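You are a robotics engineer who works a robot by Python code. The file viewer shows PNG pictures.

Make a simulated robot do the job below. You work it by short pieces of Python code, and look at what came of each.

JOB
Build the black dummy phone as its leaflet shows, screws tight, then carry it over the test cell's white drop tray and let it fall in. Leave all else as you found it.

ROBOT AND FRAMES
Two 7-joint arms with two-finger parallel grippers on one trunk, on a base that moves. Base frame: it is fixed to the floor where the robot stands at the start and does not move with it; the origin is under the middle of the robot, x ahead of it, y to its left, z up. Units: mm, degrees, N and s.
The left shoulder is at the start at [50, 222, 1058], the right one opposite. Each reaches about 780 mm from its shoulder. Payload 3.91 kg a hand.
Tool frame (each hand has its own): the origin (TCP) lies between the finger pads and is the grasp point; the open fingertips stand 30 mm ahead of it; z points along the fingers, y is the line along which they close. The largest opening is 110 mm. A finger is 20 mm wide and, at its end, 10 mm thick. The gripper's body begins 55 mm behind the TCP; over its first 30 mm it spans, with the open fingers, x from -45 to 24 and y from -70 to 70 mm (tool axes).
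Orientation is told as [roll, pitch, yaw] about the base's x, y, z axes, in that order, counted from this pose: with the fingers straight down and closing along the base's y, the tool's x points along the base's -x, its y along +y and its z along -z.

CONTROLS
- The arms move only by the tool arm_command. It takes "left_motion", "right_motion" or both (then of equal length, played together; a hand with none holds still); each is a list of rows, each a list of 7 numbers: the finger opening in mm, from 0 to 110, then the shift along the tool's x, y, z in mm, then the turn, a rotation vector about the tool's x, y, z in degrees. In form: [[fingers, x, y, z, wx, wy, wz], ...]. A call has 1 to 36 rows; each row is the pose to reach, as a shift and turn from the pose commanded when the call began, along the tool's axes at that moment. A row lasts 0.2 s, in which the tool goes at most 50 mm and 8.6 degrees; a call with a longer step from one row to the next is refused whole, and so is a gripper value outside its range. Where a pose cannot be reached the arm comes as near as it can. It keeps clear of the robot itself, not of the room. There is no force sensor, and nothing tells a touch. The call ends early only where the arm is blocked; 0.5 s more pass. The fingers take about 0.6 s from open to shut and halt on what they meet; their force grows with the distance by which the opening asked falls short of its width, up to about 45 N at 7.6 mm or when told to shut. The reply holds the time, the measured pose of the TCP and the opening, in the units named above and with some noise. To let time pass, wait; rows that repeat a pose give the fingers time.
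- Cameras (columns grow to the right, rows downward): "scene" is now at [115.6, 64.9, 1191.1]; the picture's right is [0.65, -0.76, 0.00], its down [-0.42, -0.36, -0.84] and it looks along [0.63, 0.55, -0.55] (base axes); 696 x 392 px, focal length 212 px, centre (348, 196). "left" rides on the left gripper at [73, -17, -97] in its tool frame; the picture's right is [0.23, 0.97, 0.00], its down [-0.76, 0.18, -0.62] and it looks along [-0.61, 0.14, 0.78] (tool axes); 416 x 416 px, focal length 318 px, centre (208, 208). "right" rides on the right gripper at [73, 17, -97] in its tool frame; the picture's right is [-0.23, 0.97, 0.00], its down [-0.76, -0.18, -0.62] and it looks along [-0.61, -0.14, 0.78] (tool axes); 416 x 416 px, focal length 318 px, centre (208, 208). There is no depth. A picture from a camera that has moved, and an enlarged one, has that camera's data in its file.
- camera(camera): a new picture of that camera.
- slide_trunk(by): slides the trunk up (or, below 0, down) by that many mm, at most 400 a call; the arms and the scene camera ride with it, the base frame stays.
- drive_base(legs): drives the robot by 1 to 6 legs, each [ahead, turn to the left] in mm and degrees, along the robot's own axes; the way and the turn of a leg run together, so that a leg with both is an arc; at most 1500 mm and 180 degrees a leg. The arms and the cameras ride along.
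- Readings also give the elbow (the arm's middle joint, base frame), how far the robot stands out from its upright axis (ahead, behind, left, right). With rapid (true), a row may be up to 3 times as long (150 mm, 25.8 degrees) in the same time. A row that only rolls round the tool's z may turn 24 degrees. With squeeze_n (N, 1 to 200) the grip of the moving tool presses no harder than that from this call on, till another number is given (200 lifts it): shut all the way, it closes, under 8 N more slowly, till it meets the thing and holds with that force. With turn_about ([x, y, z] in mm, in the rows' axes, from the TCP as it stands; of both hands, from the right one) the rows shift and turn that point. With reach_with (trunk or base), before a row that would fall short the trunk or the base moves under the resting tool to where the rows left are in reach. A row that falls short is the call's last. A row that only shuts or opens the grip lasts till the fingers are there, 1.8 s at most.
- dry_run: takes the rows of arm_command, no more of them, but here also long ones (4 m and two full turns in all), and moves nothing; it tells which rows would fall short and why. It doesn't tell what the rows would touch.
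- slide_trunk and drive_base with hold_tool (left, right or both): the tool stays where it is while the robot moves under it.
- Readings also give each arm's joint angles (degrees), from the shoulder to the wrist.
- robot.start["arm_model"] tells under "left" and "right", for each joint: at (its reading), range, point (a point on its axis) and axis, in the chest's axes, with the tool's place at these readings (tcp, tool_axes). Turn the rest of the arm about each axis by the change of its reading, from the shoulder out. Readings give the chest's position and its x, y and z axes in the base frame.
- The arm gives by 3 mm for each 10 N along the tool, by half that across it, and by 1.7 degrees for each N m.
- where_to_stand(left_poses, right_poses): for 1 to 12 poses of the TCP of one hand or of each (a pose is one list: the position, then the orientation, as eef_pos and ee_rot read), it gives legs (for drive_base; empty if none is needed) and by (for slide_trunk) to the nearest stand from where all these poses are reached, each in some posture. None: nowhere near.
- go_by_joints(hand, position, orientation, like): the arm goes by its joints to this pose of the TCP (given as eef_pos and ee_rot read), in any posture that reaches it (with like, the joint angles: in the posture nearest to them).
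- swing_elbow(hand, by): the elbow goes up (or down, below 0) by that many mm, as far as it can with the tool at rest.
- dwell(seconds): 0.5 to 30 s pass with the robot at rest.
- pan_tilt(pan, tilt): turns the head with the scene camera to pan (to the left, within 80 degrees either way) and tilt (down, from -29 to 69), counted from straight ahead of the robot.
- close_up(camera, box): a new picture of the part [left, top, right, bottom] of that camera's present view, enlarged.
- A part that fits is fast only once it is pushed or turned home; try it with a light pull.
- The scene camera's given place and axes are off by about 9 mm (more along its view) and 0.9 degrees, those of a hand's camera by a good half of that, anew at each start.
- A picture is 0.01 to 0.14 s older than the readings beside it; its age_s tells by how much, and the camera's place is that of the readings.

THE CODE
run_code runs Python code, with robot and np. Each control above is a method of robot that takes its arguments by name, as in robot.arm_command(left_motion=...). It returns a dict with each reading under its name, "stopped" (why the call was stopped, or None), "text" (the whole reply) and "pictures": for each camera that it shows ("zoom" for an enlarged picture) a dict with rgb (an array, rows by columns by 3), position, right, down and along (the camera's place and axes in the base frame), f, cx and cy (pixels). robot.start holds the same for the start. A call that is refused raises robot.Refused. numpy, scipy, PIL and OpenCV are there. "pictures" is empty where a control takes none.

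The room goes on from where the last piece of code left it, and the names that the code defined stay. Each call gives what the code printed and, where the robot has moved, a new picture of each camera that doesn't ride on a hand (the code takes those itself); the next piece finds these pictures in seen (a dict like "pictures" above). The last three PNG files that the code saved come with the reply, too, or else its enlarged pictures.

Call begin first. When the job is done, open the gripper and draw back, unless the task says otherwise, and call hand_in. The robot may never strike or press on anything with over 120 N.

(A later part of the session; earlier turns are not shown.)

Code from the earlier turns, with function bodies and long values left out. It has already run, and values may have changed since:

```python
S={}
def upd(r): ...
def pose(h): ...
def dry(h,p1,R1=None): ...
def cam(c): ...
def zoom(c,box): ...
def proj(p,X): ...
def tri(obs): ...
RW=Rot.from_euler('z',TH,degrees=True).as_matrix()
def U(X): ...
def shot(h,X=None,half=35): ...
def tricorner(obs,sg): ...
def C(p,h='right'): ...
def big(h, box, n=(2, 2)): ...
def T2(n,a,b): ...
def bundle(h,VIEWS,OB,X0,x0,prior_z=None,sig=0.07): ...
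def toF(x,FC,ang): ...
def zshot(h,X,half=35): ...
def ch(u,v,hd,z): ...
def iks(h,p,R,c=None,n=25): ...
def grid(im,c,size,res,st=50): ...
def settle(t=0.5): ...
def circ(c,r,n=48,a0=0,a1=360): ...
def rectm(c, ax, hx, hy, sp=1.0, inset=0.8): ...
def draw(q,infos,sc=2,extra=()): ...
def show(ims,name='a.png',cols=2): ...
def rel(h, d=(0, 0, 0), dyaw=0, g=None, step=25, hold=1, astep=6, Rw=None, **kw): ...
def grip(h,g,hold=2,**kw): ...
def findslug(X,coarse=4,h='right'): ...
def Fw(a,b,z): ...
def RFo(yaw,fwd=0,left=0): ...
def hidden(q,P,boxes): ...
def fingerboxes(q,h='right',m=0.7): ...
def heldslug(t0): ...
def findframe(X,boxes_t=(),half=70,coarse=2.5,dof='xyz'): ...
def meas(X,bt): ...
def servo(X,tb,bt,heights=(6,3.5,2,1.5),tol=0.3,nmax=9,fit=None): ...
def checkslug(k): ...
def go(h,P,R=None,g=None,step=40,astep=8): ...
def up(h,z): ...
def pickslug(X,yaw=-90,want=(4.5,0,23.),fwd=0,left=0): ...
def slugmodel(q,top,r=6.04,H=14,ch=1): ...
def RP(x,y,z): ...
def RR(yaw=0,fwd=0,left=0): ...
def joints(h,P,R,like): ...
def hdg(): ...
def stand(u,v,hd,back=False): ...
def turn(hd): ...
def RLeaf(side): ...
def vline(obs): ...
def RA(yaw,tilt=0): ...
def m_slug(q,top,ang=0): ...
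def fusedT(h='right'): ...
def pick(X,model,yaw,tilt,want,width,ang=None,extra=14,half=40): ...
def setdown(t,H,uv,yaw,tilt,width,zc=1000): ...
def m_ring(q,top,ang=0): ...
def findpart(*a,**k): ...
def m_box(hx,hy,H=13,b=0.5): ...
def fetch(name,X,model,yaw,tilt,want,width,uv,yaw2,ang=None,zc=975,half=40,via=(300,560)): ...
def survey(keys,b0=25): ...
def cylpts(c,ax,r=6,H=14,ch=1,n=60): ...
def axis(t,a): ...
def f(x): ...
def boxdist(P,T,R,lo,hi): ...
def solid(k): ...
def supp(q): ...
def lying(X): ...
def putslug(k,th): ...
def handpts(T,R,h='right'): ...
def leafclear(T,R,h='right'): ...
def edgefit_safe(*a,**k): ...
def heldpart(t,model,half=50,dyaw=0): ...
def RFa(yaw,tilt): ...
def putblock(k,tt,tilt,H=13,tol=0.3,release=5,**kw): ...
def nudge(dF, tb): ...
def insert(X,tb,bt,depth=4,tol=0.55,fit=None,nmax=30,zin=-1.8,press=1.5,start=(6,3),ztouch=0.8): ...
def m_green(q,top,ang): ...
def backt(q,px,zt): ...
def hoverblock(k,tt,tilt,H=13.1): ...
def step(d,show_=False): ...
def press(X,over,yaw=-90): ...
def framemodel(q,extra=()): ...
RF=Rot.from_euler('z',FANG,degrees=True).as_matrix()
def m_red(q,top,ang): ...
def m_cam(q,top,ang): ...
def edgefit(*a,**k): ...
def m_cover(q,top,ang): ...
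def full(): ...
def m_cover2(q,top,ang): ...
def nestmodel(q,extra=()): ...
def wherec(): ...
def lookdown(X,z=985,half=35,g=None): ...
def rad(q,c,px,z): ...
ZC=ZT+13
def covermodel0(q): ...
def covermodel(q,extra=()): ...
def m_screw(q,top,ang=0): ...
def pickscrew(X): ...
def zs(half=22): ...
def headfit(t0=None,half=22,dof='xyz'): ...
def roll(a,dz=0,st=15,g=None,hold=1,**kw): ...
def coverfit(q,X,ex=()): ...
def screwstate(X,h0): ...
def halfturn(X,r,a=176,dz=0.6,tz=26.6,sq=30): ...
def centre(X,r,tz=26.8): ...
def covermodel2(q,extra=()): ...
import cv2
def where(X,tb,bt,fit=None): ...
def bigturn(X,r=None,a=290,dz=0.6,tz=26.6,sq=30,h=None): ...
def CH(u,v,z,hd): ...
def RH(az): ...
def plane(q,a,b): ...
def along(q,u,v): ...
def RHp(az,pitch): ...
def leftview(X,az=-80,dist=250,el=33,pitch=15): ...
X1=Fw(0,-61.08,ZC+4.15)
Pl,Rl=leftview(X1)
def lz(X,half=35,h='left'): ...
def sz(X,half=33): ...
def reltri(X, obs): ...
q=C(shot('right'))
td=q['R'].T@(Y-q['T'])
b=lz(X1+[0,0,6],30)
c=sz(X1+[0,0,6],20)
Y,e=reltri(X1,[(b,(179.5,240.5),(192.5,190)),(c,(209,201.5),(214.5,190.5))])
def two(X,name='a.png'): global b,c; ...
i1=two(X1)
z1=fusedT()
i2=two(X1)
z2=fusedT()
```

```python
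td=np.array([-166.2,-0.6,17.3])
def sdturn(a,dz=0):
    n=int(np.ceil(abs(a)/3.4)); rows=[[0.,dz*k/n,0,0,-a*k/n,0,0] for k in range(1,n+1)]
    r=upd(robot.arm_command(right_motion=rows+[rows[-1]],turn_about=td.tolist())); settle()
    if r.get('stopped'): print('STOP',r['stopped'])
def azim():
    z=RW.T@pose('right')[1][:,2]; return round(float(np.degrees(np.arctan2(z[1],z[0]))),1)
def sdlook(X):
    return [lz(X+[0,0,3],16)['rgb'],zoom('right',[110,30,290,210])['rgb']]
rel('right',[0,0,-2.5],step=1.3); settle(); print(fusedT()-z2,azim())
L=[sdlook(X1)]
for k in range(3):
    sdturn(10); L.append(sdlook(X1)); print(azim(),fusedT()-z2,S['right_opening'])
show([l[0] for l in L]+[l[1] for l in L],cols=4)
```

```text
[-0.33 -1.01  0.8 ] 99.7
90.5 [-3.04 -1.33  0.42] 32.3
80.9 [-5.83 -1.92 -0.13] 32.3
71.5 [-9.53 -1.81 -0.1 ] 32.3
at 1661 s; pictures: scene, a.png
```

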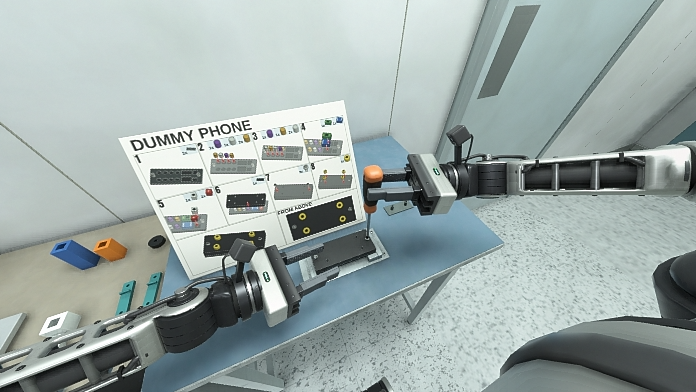

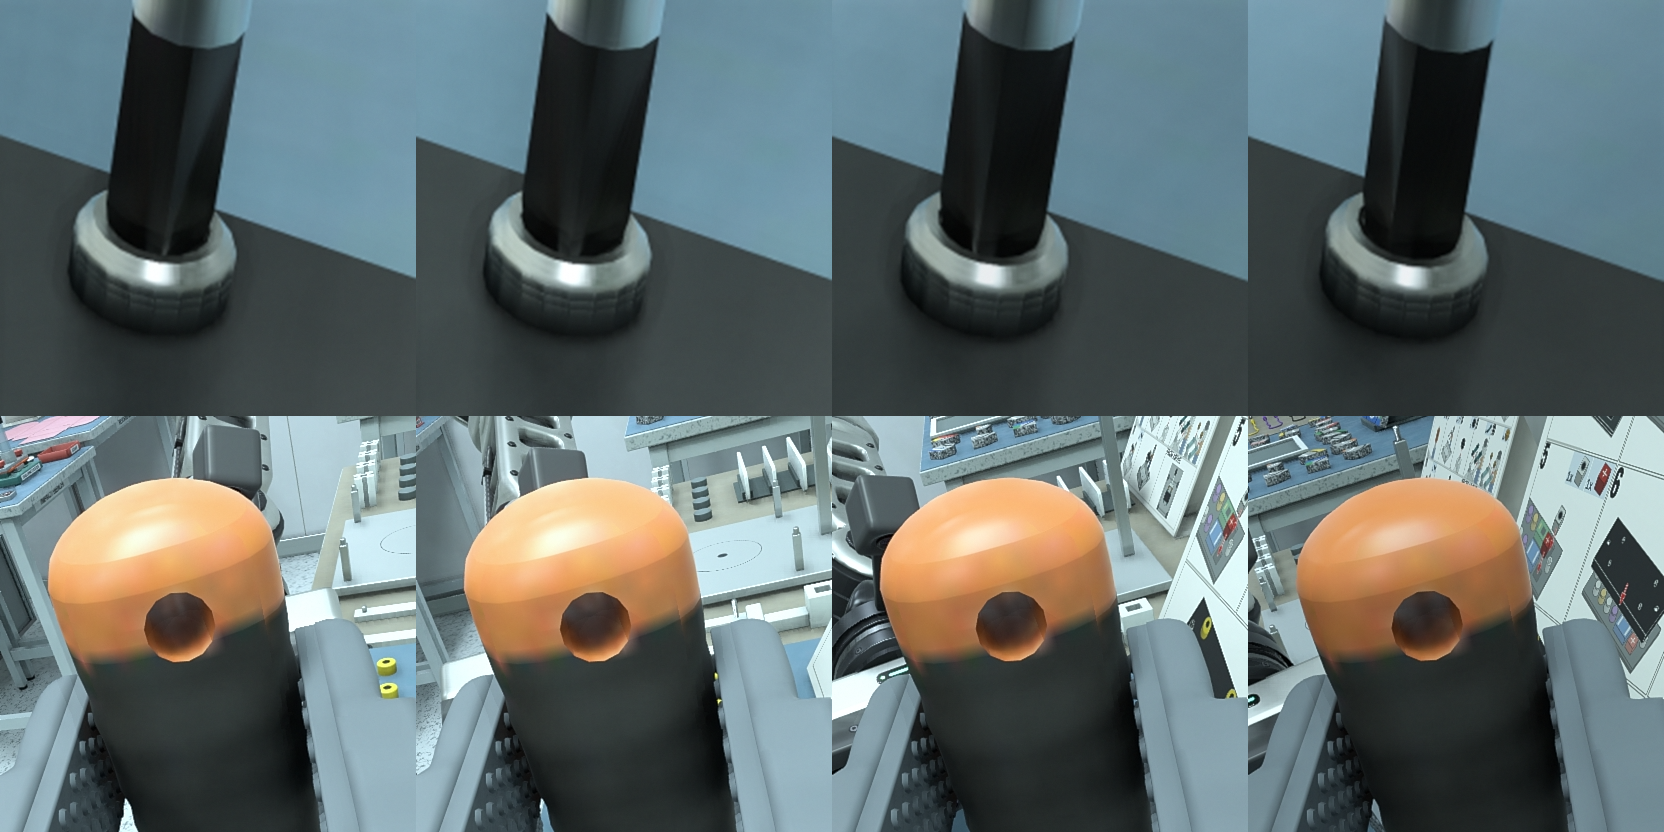

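```python
sdturn(-2); rel('right',[0,0,12],step=3); settle(); print(azim())
show(two(X1))
```

```text
72.1
at 1664 s; pictures: scene, a.png
```

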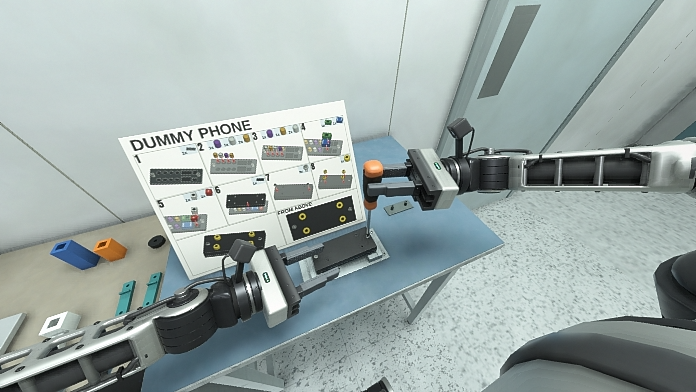

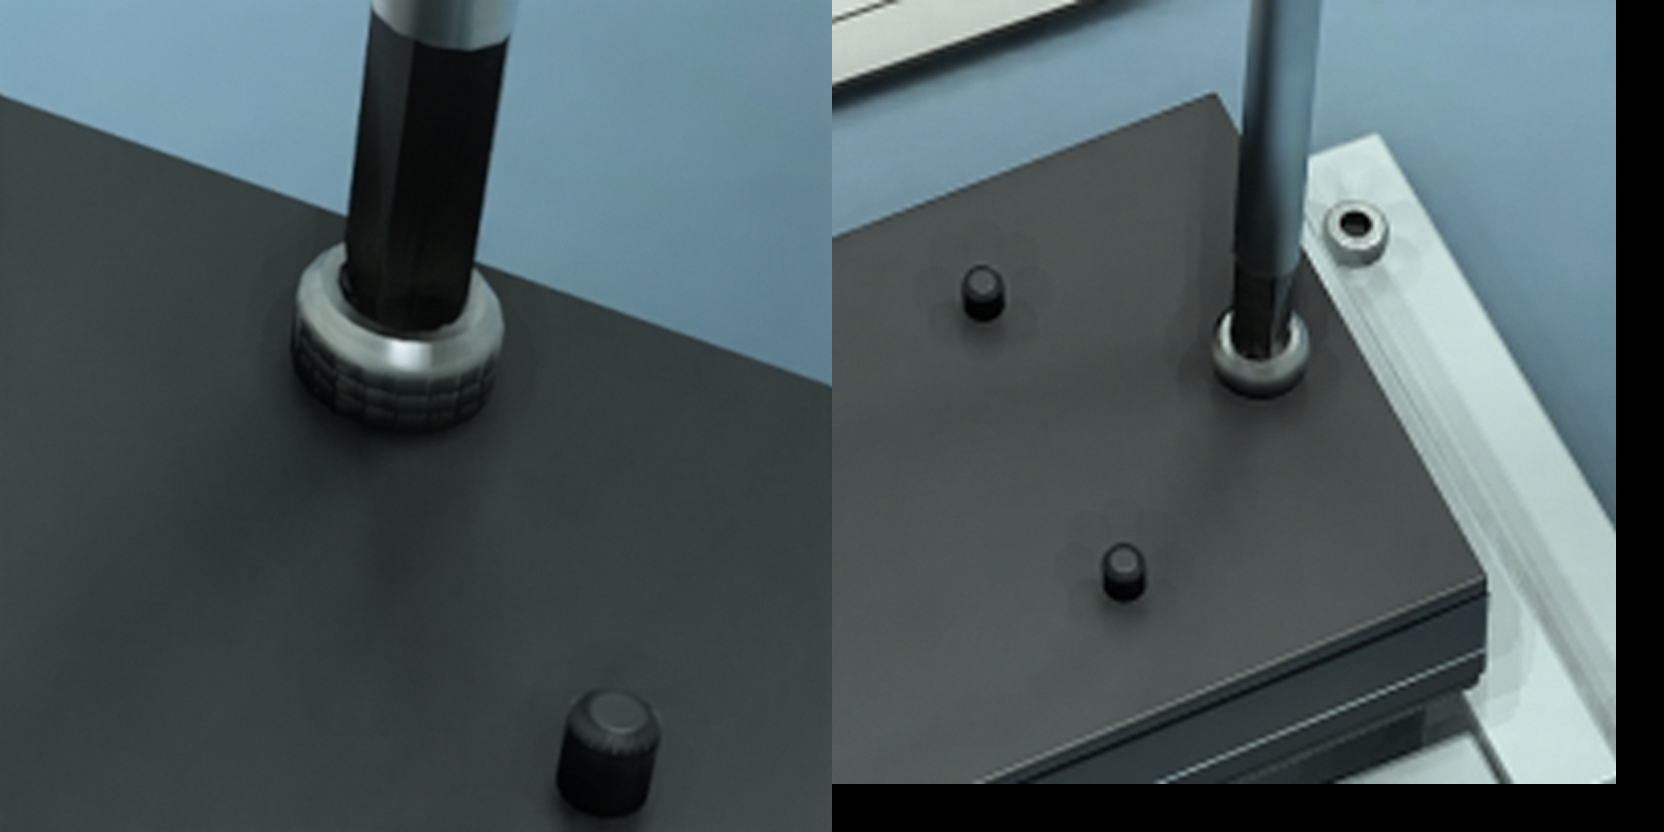

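```python
rel('right',[0,0,-5],step=1.3); settle(); i1=two(X1)
rel('right',[0,0,-4.5],step=1.2); settle(); i2=two(X1); print(fusedT()-z2)
show([cv2.resize(x,(600,600)) for x in i1+i2])
```

```text
[-8.17 -2.23  3.48]
at 1668 s; pictures: scene, a.png
```

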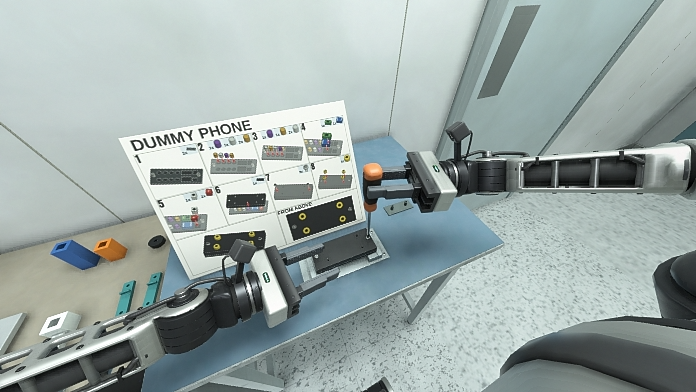

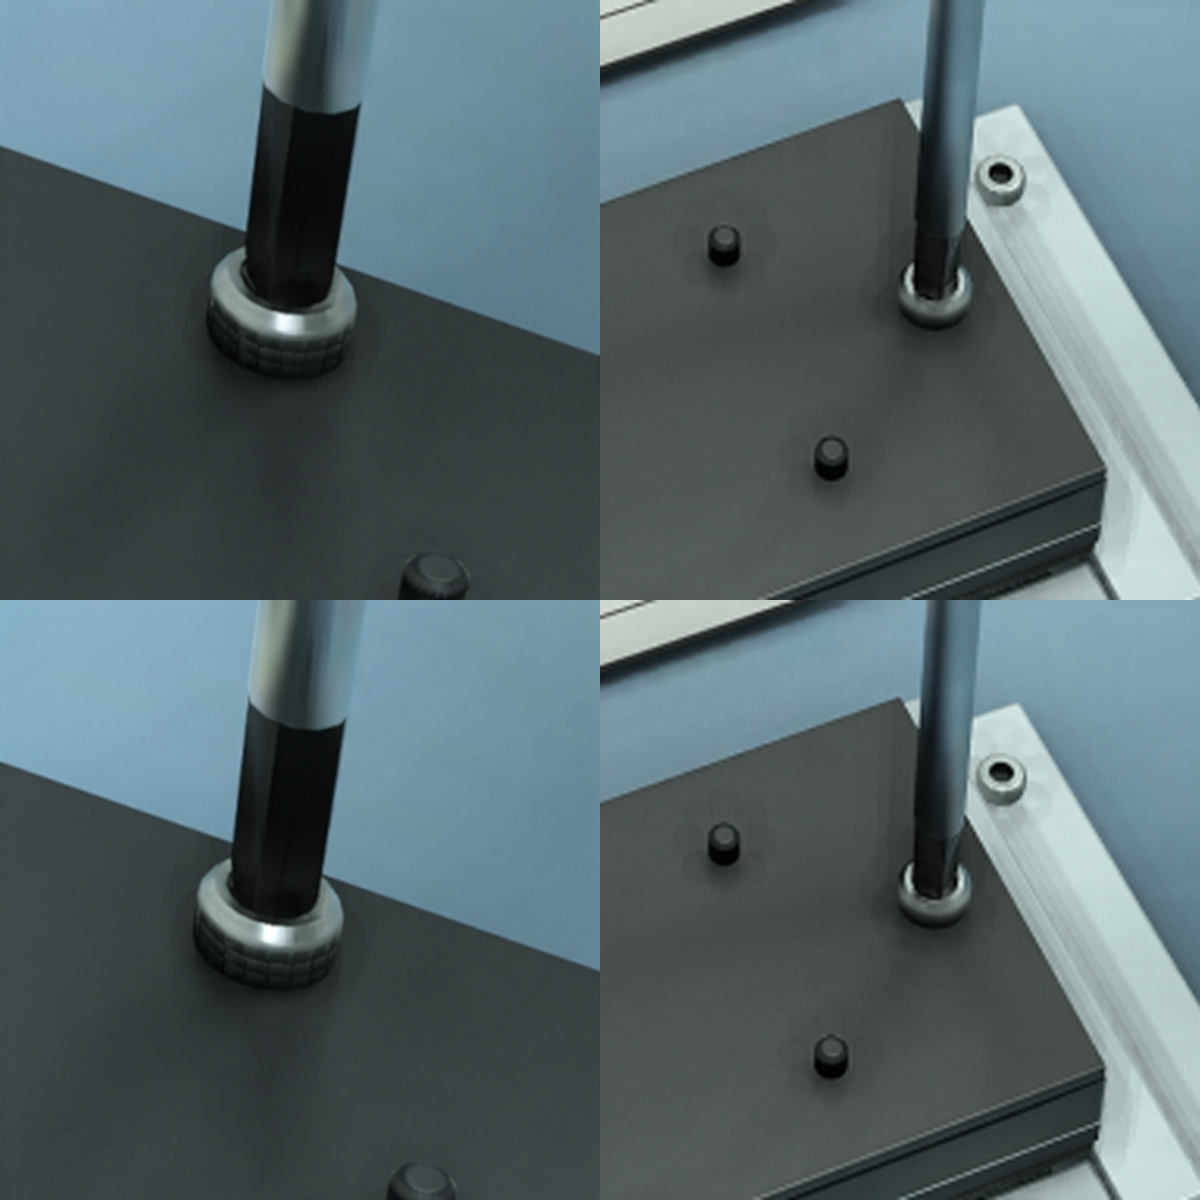

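```python
p0=cam('scene'); u_,v_=proj(p0,Fw(0,0,885)); a=zoom('scene',[u_-58,v_-33,u_+58,v_+33]); a2=shot('left'); u_,v_=proj(a2,Fw(0,-50,885)); a3=zoom('left',[u_-80,v_-80,u_+80,v_+80])
show([cv2.resize(a['rgb'],None,fx=2,fy=2,interpolation=cv2.INTER_CUBIC)],'a.png',1); show([cv2.resize(x,None,fx=2,fy=2,interpolation=cv2.INTER_CUBIC) for x in (a2['rgb'],a3['rgb'])],'b.png')
```

```text
at 1668 s; pictures: a.png, b.png
```

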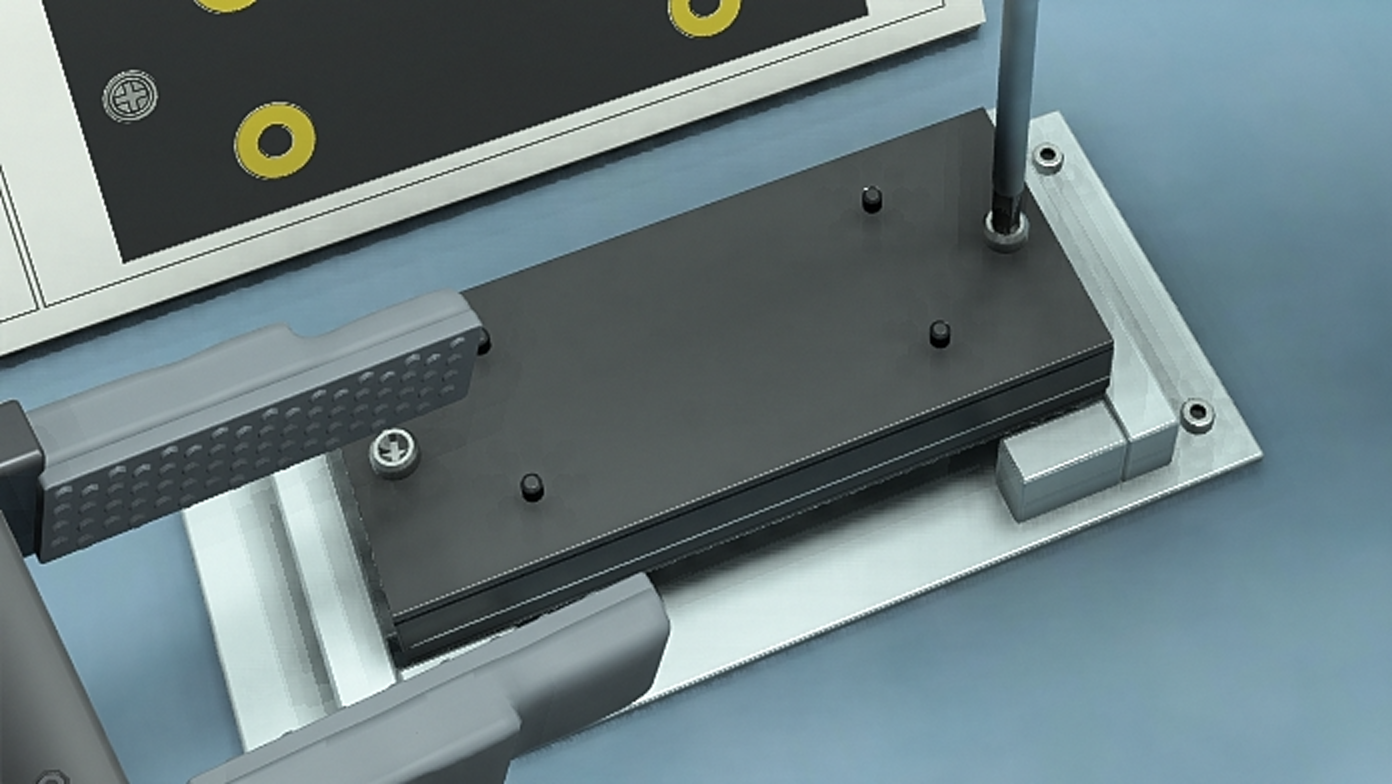

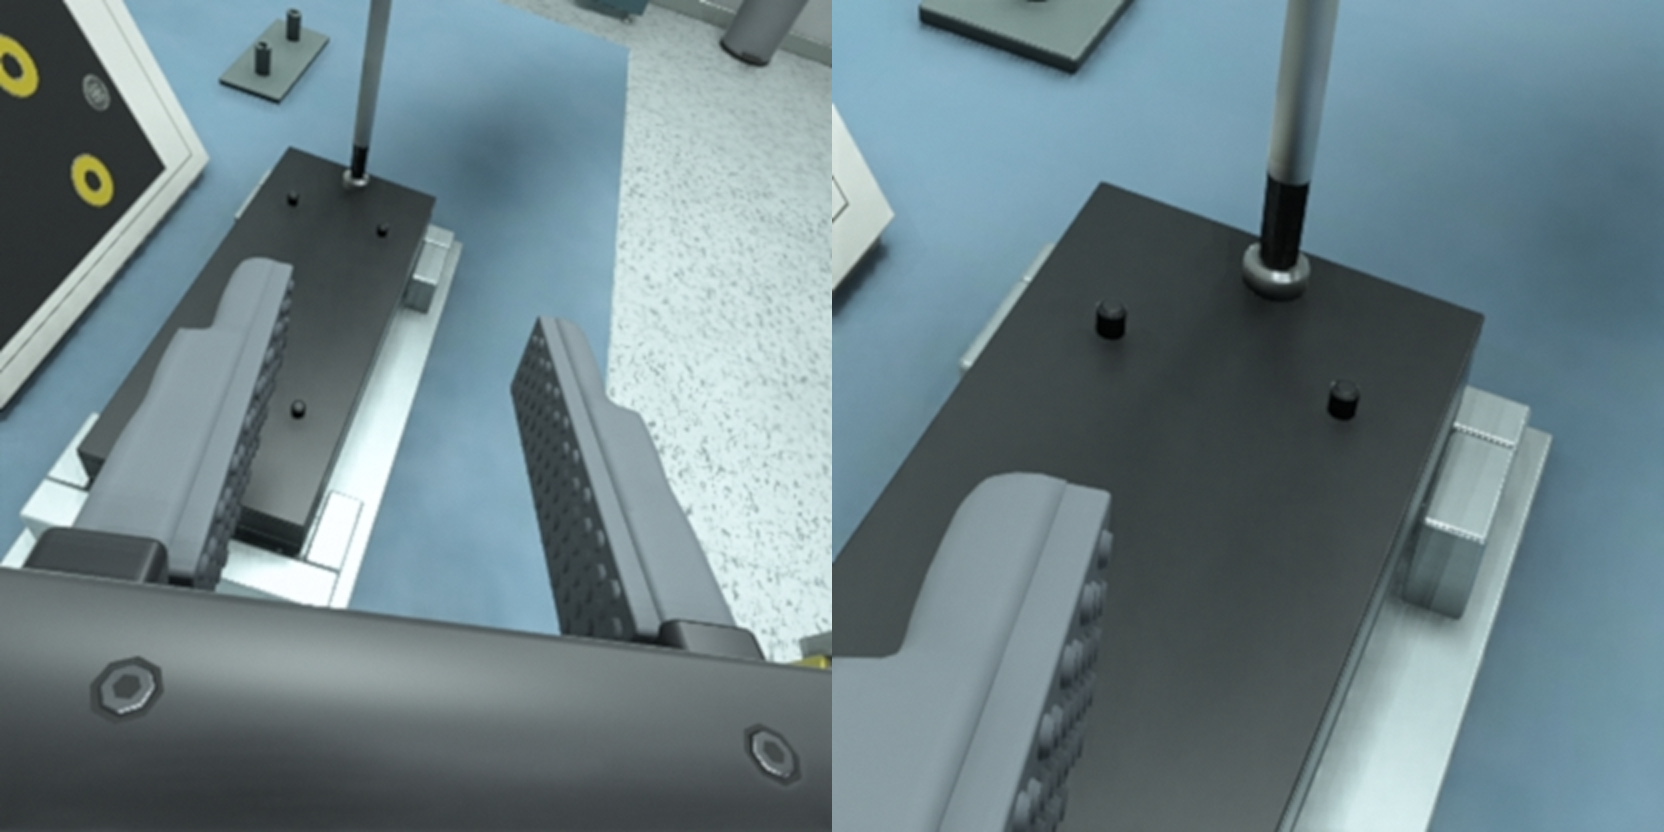

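```python
rel('right',[0,0,4.5],step=1.5); settle(); i0=two(X1); print(fusedT()-z2)
rel('right',RF@[0.8,1.7,0],step=1); settle(); i1=two(X1); print(fusedT()-z2)
rel('right',[0,0,-3],step=1); settle(); i2=two(X1); print(fusedT()-z2)
show([cv2.resize(x,(600,600)) for x in [i0[0],i1[0],i2[0],i0[1],i1[1],i2[1]]],cols=3)
```

```text
[-7.5  -1.55  3.41]
[-7.81 -1.06  4.07]
[-8.12 -1.31  3.89]
at 1672 s; pictures: scene, a.png
```

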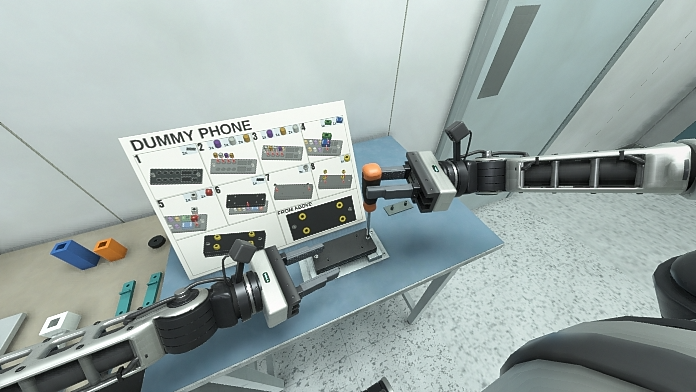

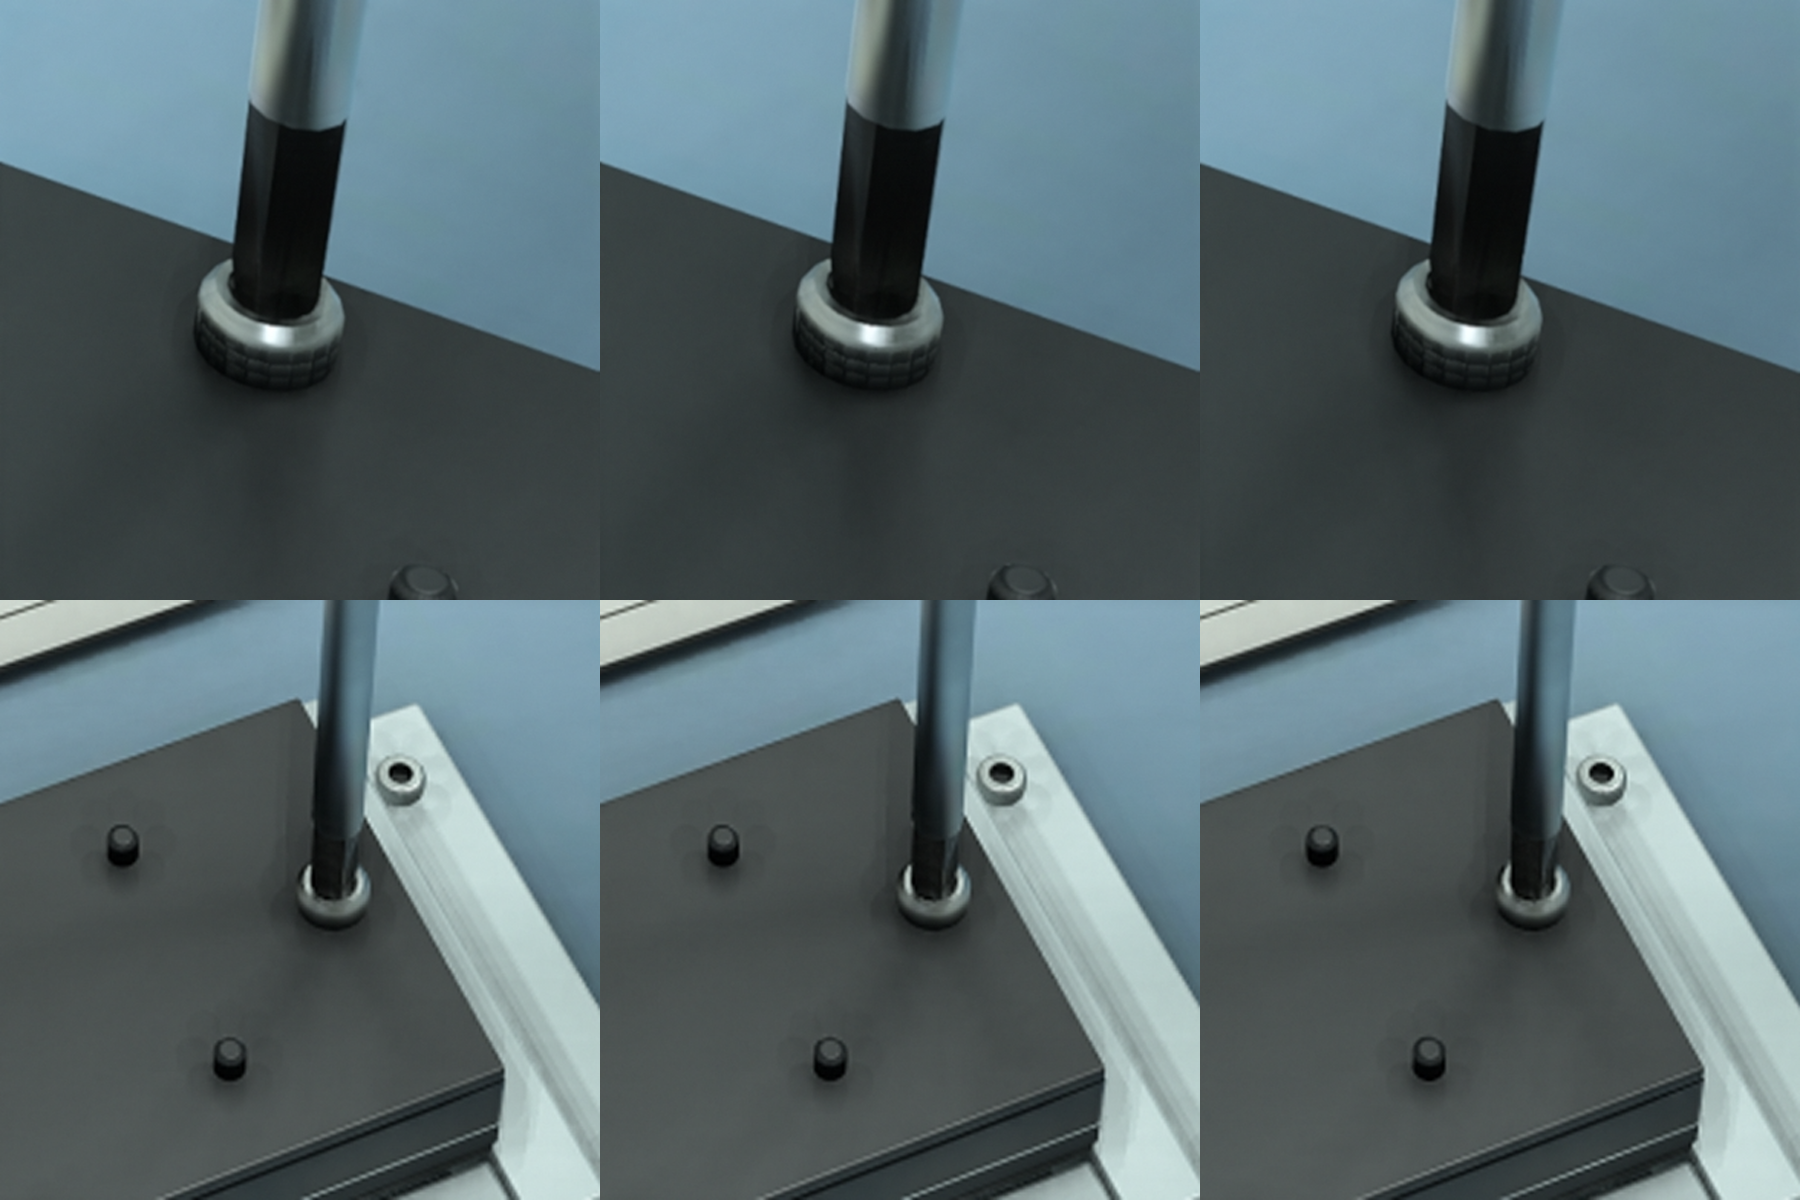

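```python
rel('right',[0,0,5],step=1.5); settle(); i1=two(X1); print(fusedT()-z2,azim())
p0=cam('scene'); u_,v_=proj(p0,Fw(0,0,885)); a=zoom('scene',[u_-58,v_-33,u_+58,v_+33])
show([cv2.resize(a['rgb'],None,fx=2,fy=2,interpolation=cv2.INTER_CUBIC)],'b.png',1)
show([cv2.resize(x,(600,600)) for x in i1])
```

```text
[-7.42 -1.07  6.32] 72.1
at 1673 s; pictures: scene, b.png, a.png
```

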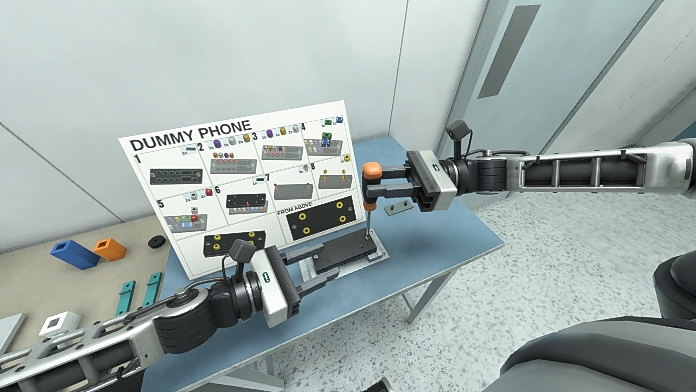

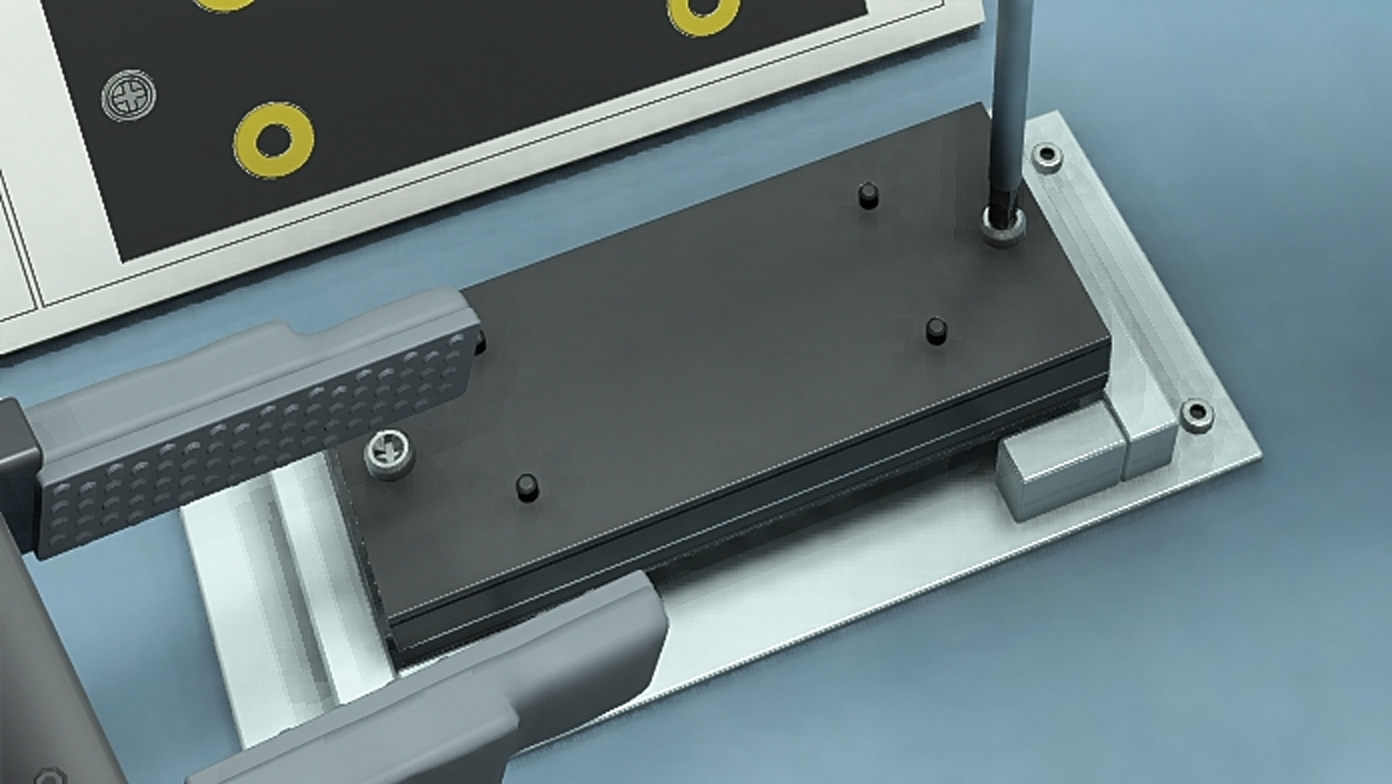

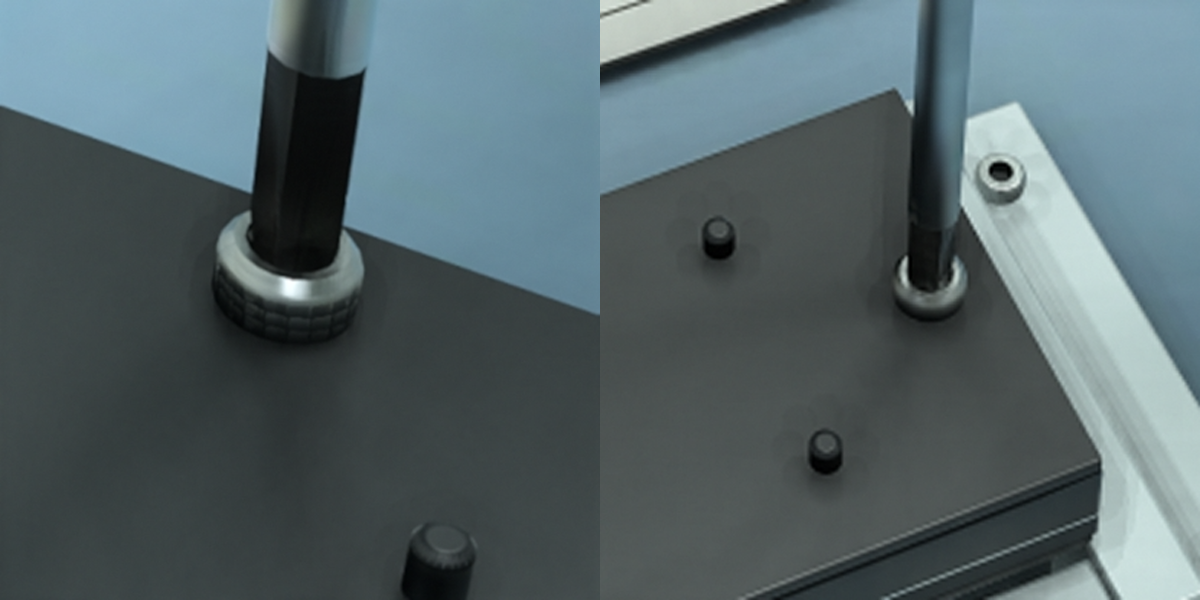

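```python
def lfix():
    return cv2.resize(zoom('left',[130,55,250,175])['rgb'],(600,600),interpolation=cv2.INTER_CUBIC)
ims=[lfix()]
rel('right',RF@[1.2,0.6,0],step=1); settle(); ims.append(lfix()); print(fusedT()-z2)
rel('right',[0,0,-3],step=1); settle(); print(fusedT()-z2)
rel('right',[0,0,-2],step=1); settle(); ims.append(lfix()); print(fusedT()-z2)
ims.append(cv2.resize(two(X1)[1],(600,600)))
show(ims,cols=2)
```

```text
[-6.82 -0.27  5.71]
[-6.96  0.84  1.94]
[-6.43  0.25  0.29]
at 1678 s; pictures: scene, a.png
```

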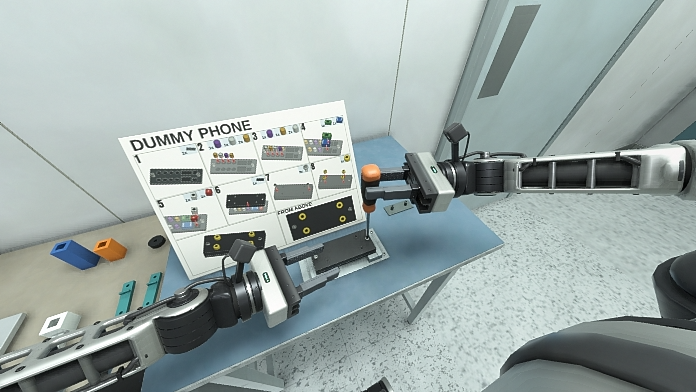

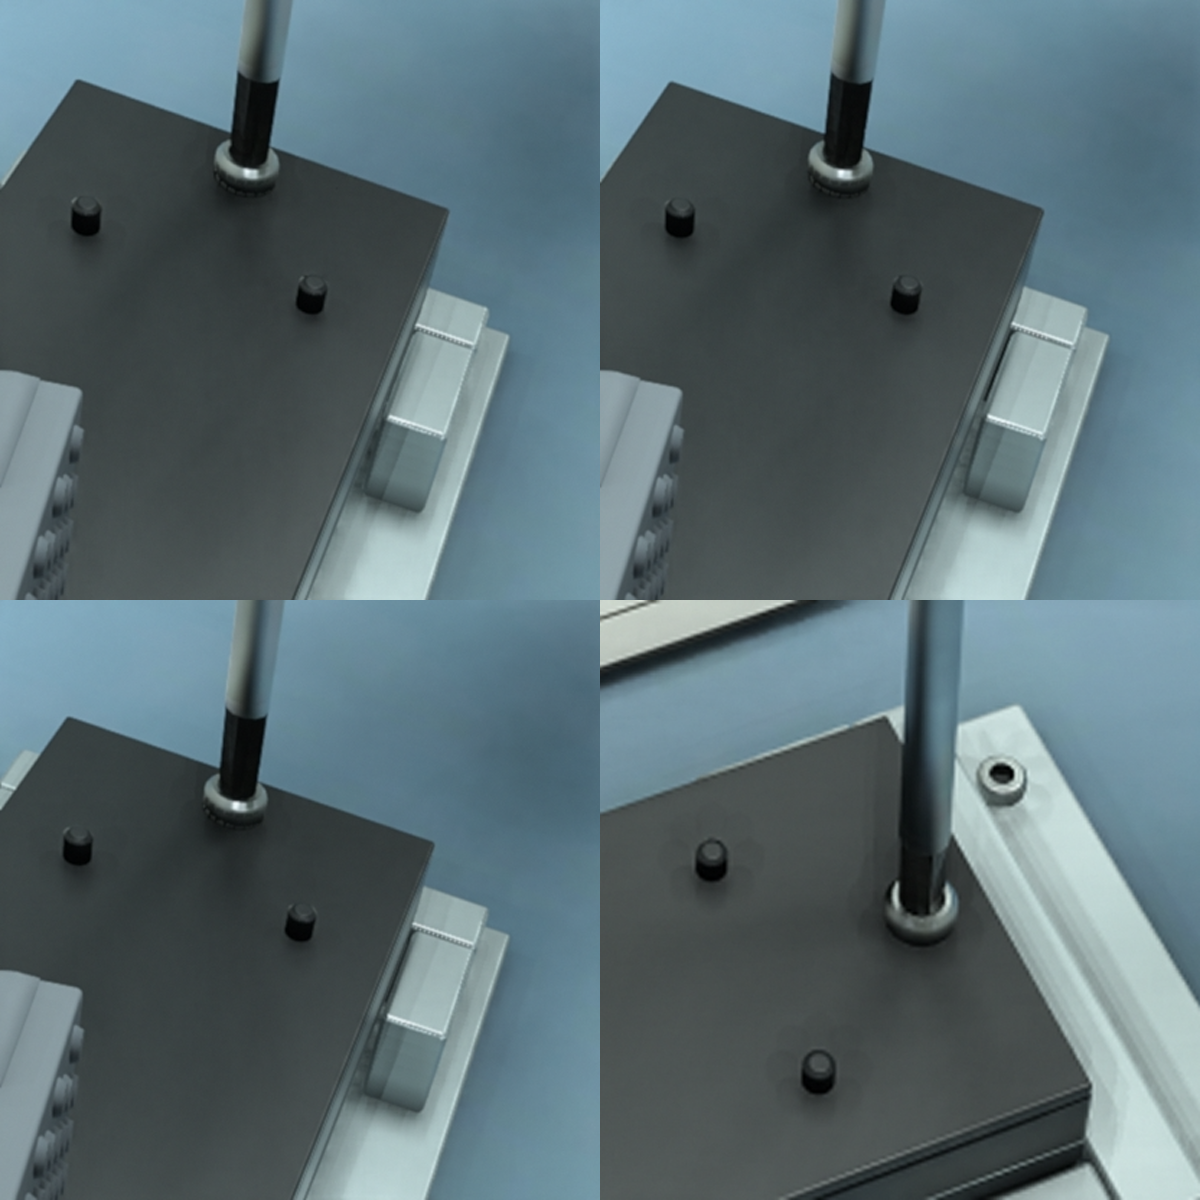

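```python
def azavg(n=6):
    v=[]
    for i in range(n):
        q=C(shot('right')); z=RW.T@q['R'][:,2]; v.append(np.degrees(np.arctan2(z[1],z[0])))
    return np.mean(v)
rel('right',[0,0,-3.5],step=1.3); settle(); a0=azavg(); print('az',a0,fusedT()-z2)
cmd=a0; L=[sdlook(X1)]
for k in range(3):
    sdturn(5); cmd-=5; a_=azavg(); L.append(sdlook(X1)); print('cmd %.1f az %.2f lag %.2f'%(cmd,a_,a_-cmd),fusedT()-z2,S['right_opening'],S['right_joint angles'])
show([l[0] for l in L]+[l[1] for l in L],cols=4)
```

```text
az 72.3021274144656 [-7.61 -0.59 -0.46]
cmd 67.3 az 69.66 lag 2.36 [-9.8  -0.19 -0.11] 32.5 [43.5, 90.1, -76.2, 121.7, 18.4, 41.3, -134.7]
cmd 62.3 az 64.37 lag 2.07 [-12.09   1.53   0.38] 32.8 [42.4, 91.8, -77.3, 125.7, 27.4, 36.5, -144.4]
cmd 57.3 az 59.17 lag 1.87 [-13.56   2.94   0.04] 33.2 [41.9, 93.0, -79.1, 129.4, 38.6, 33.0, -156.5]
at 1683 s; pictures: scene, a.png
```

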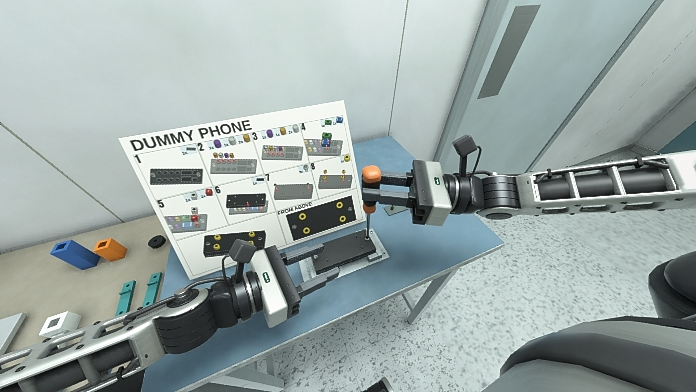

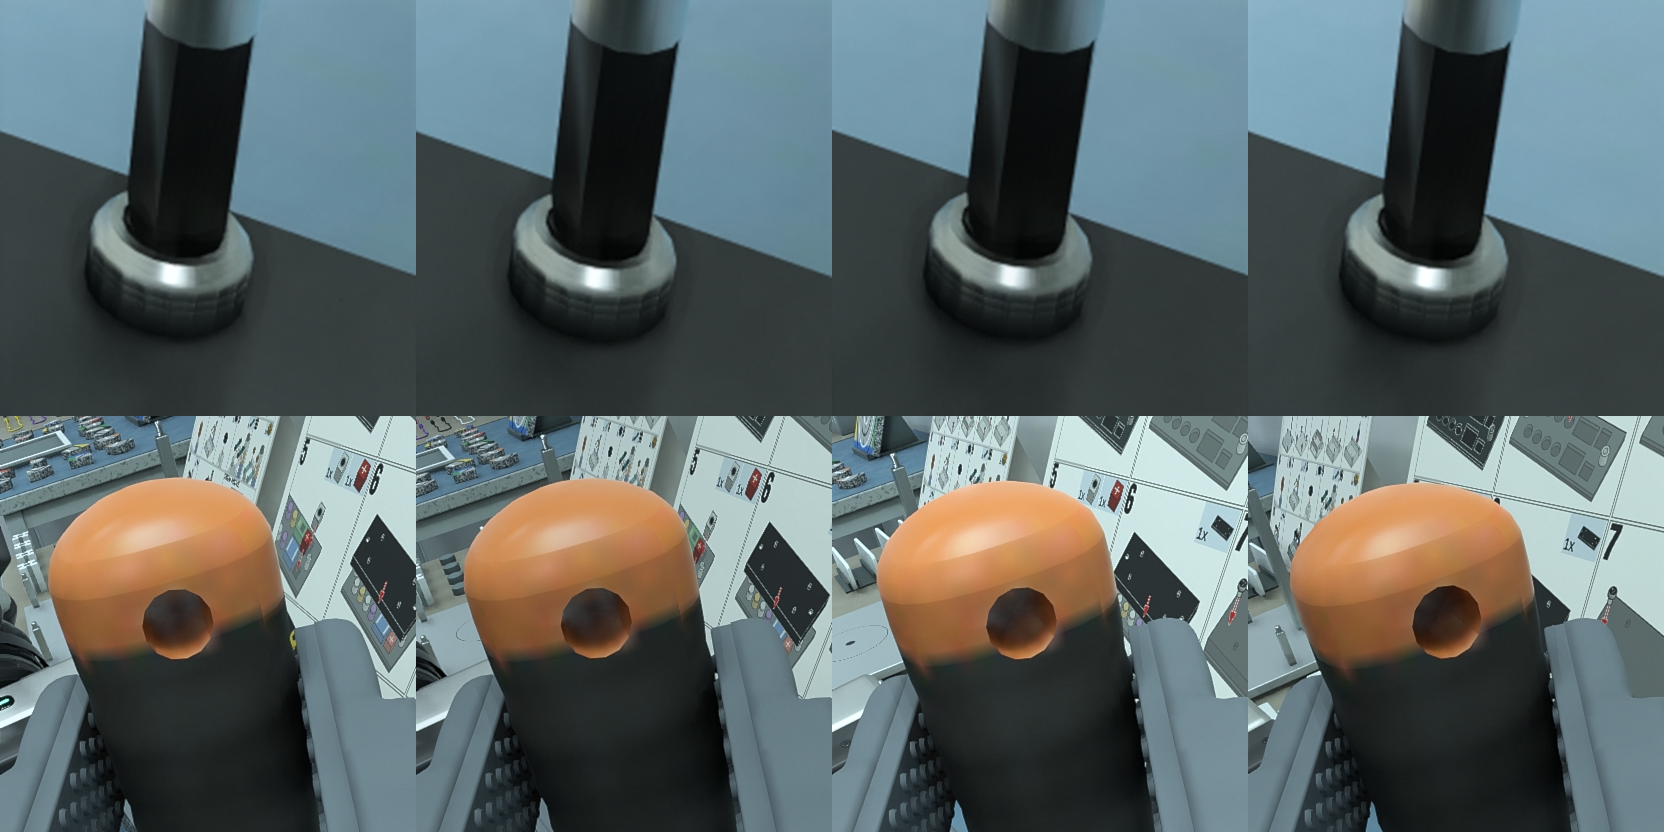

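```python
sdturn(-2.2); print(azavg())
Rh=RHp(-85,40); Ph=Fw(0,-5,ZC)-Rh@[-10,0,30]
go('left',Pl+[0,30,50],Rl,g=0); dry('left',Ph+[0,0,25],Rh)
go('left',Ph+[0,0,25],Rh,step=20,astep=5); go('left',Ph+[0,0,4],Rh,step=8); print(pose('left')[0]-Ph,S['left_joint angles'],U(S['left_elbow']))
p0=cam('scene'); u_,v_=proj(p0,Fw(0,0,900)); a=zoom('scene',[u_-70,v_-40,u_+70,v_+40])
show([a['rgb'],shot('left')['rgb']])
```

```text
59.49171415917477
every row is in reach
[0.11 0.07 2.36] [96.3, 7.5, -129.5, 102.5, 15.3, -5.2, -103.2] [  86.82  773.47 1229.1 ]
at 1689 s; pictures: scene, a.png
```

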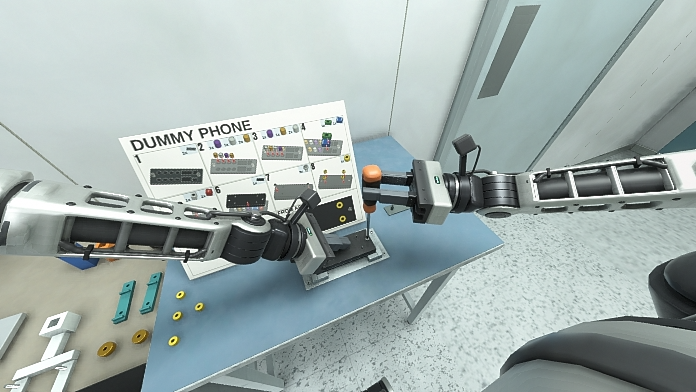

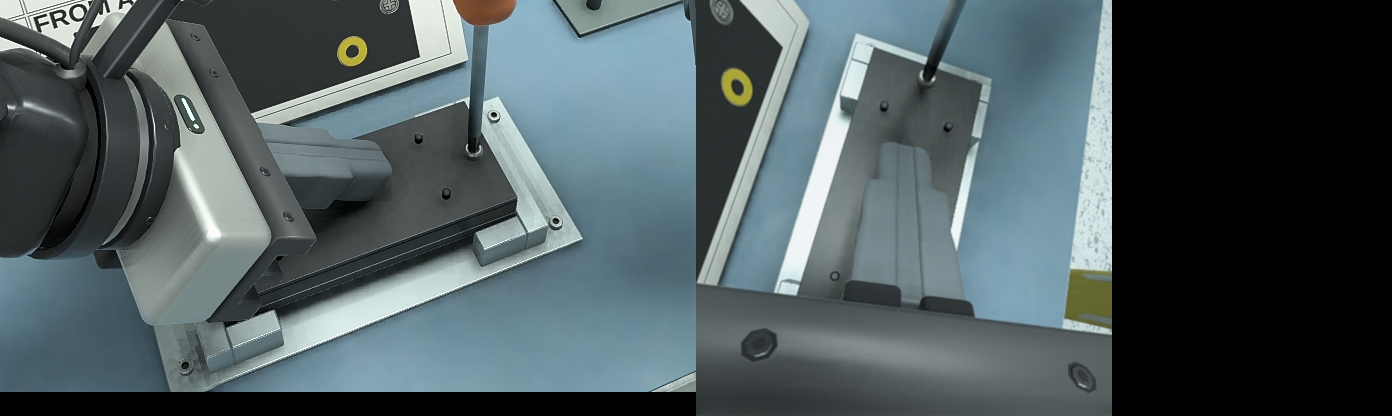

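```python
rel('left',[0,0,-4.5],step=1.5); settle(); print(pose('left')[0]-Ph)
def lv(X,half=30): return cv2.resize(lz(X+[0,0,3],half)['rgb'],(600,600),interpolation=cv2.INTER_CUBIC)
ims=[lv(X1)]
rel('right',[0,0,5],step=1.5); settle(); ims.append(lv(X1)); print(fusedT()-z2)
rel('right',[0,0,5],step=1.5); settle(); ims.append(lv(X1)); print(fusedT()-z2,pose('left')[0]-Ph)
show(ims,cols=3)
```

```text
[ 0.61  0.47 -0.24]
[-11.21   2.12   1.44]
[-11.41   0.76   6.93] [1.01 1.47 2.46]
at 1694 s; pictures: scene, a.png
```

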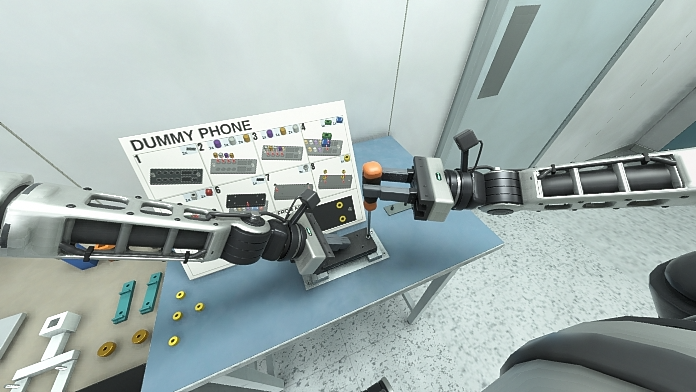

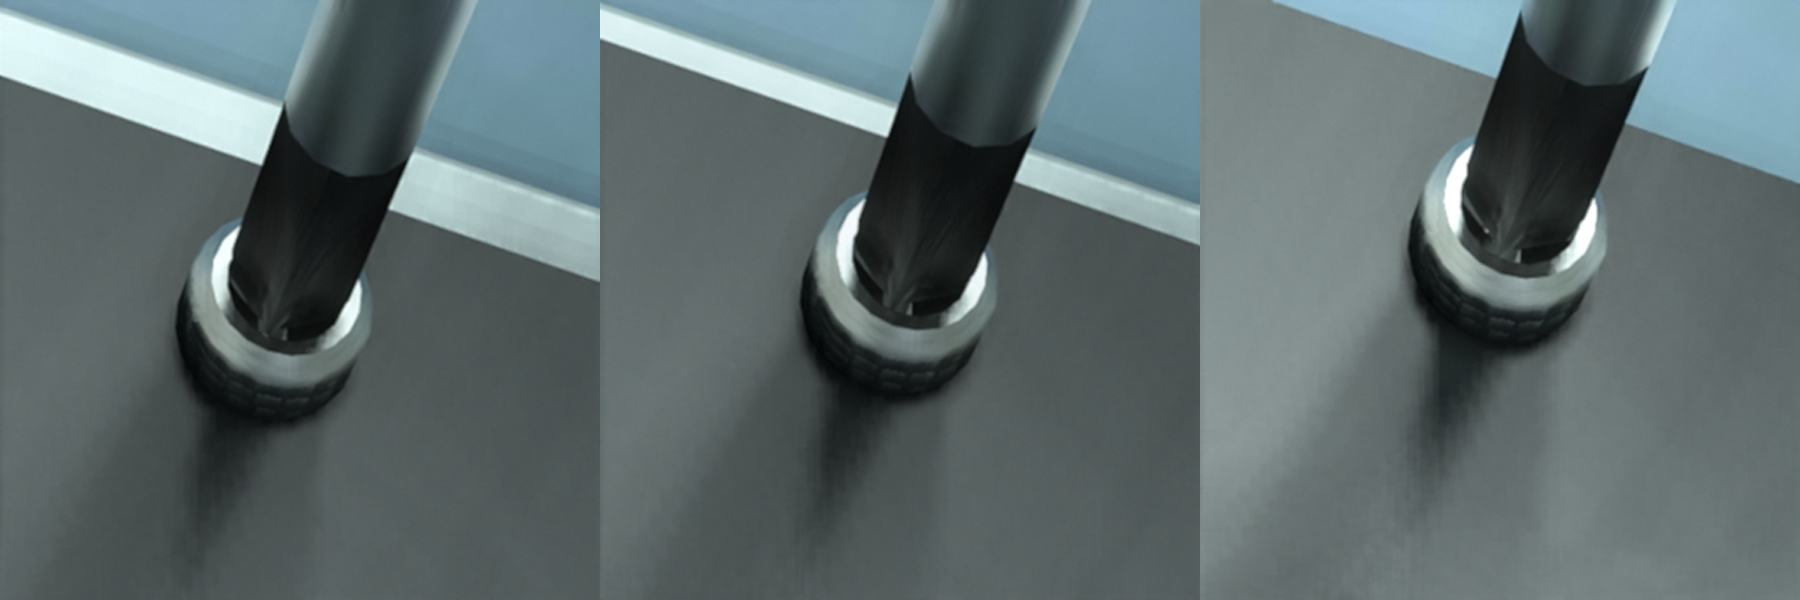

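```python
rel('right',[0,0,-5.5],step=1.2); settle(); print(fusedT()-z2,pose('left')[0]-Ph); ims=[lv(X1)]
rel('left',[0,0,-2.5],step=1.2); settle(); print(fusedT()-z2,pose('left')[0]-Ph)
rel('right',[0,0,1.5],step=1.2); settle(); print(fusedT()-z2,pose('left')[0]-Ph); ims.append(lv(X1))
for k in range(4):
    sdturn(-1.0); print(azavg(),fusedT()-z2,pose('left')[0]-Ph); ims.append(lv(X1))
show(ims,cols=3)
```

```text
[-11.16   1.57   3.68] [0.91 0.37 1.66]
[-11.51   1.57   3.69] [ 1.31 -1.63  2.76]
[-10.32   0.61   4.09] [ 1.41 -1.63  2.76]
59.98962845923172 [-10.16   0.11   4.03] [ 1.41 -1.63  2.76]
61.08582510730472 [-9.67  0.71  3.03] [ 1.51 -1.63  2.76]
62.02577873213577 [-10.12   0.61   3.2 ] [ 1.51 -1.63  2.76]
63.06740512550616 [-9.7   0.27  3.14] [ 1.61 -1.63  2.76]
at 1703 s; pictures: scene, a.png
```

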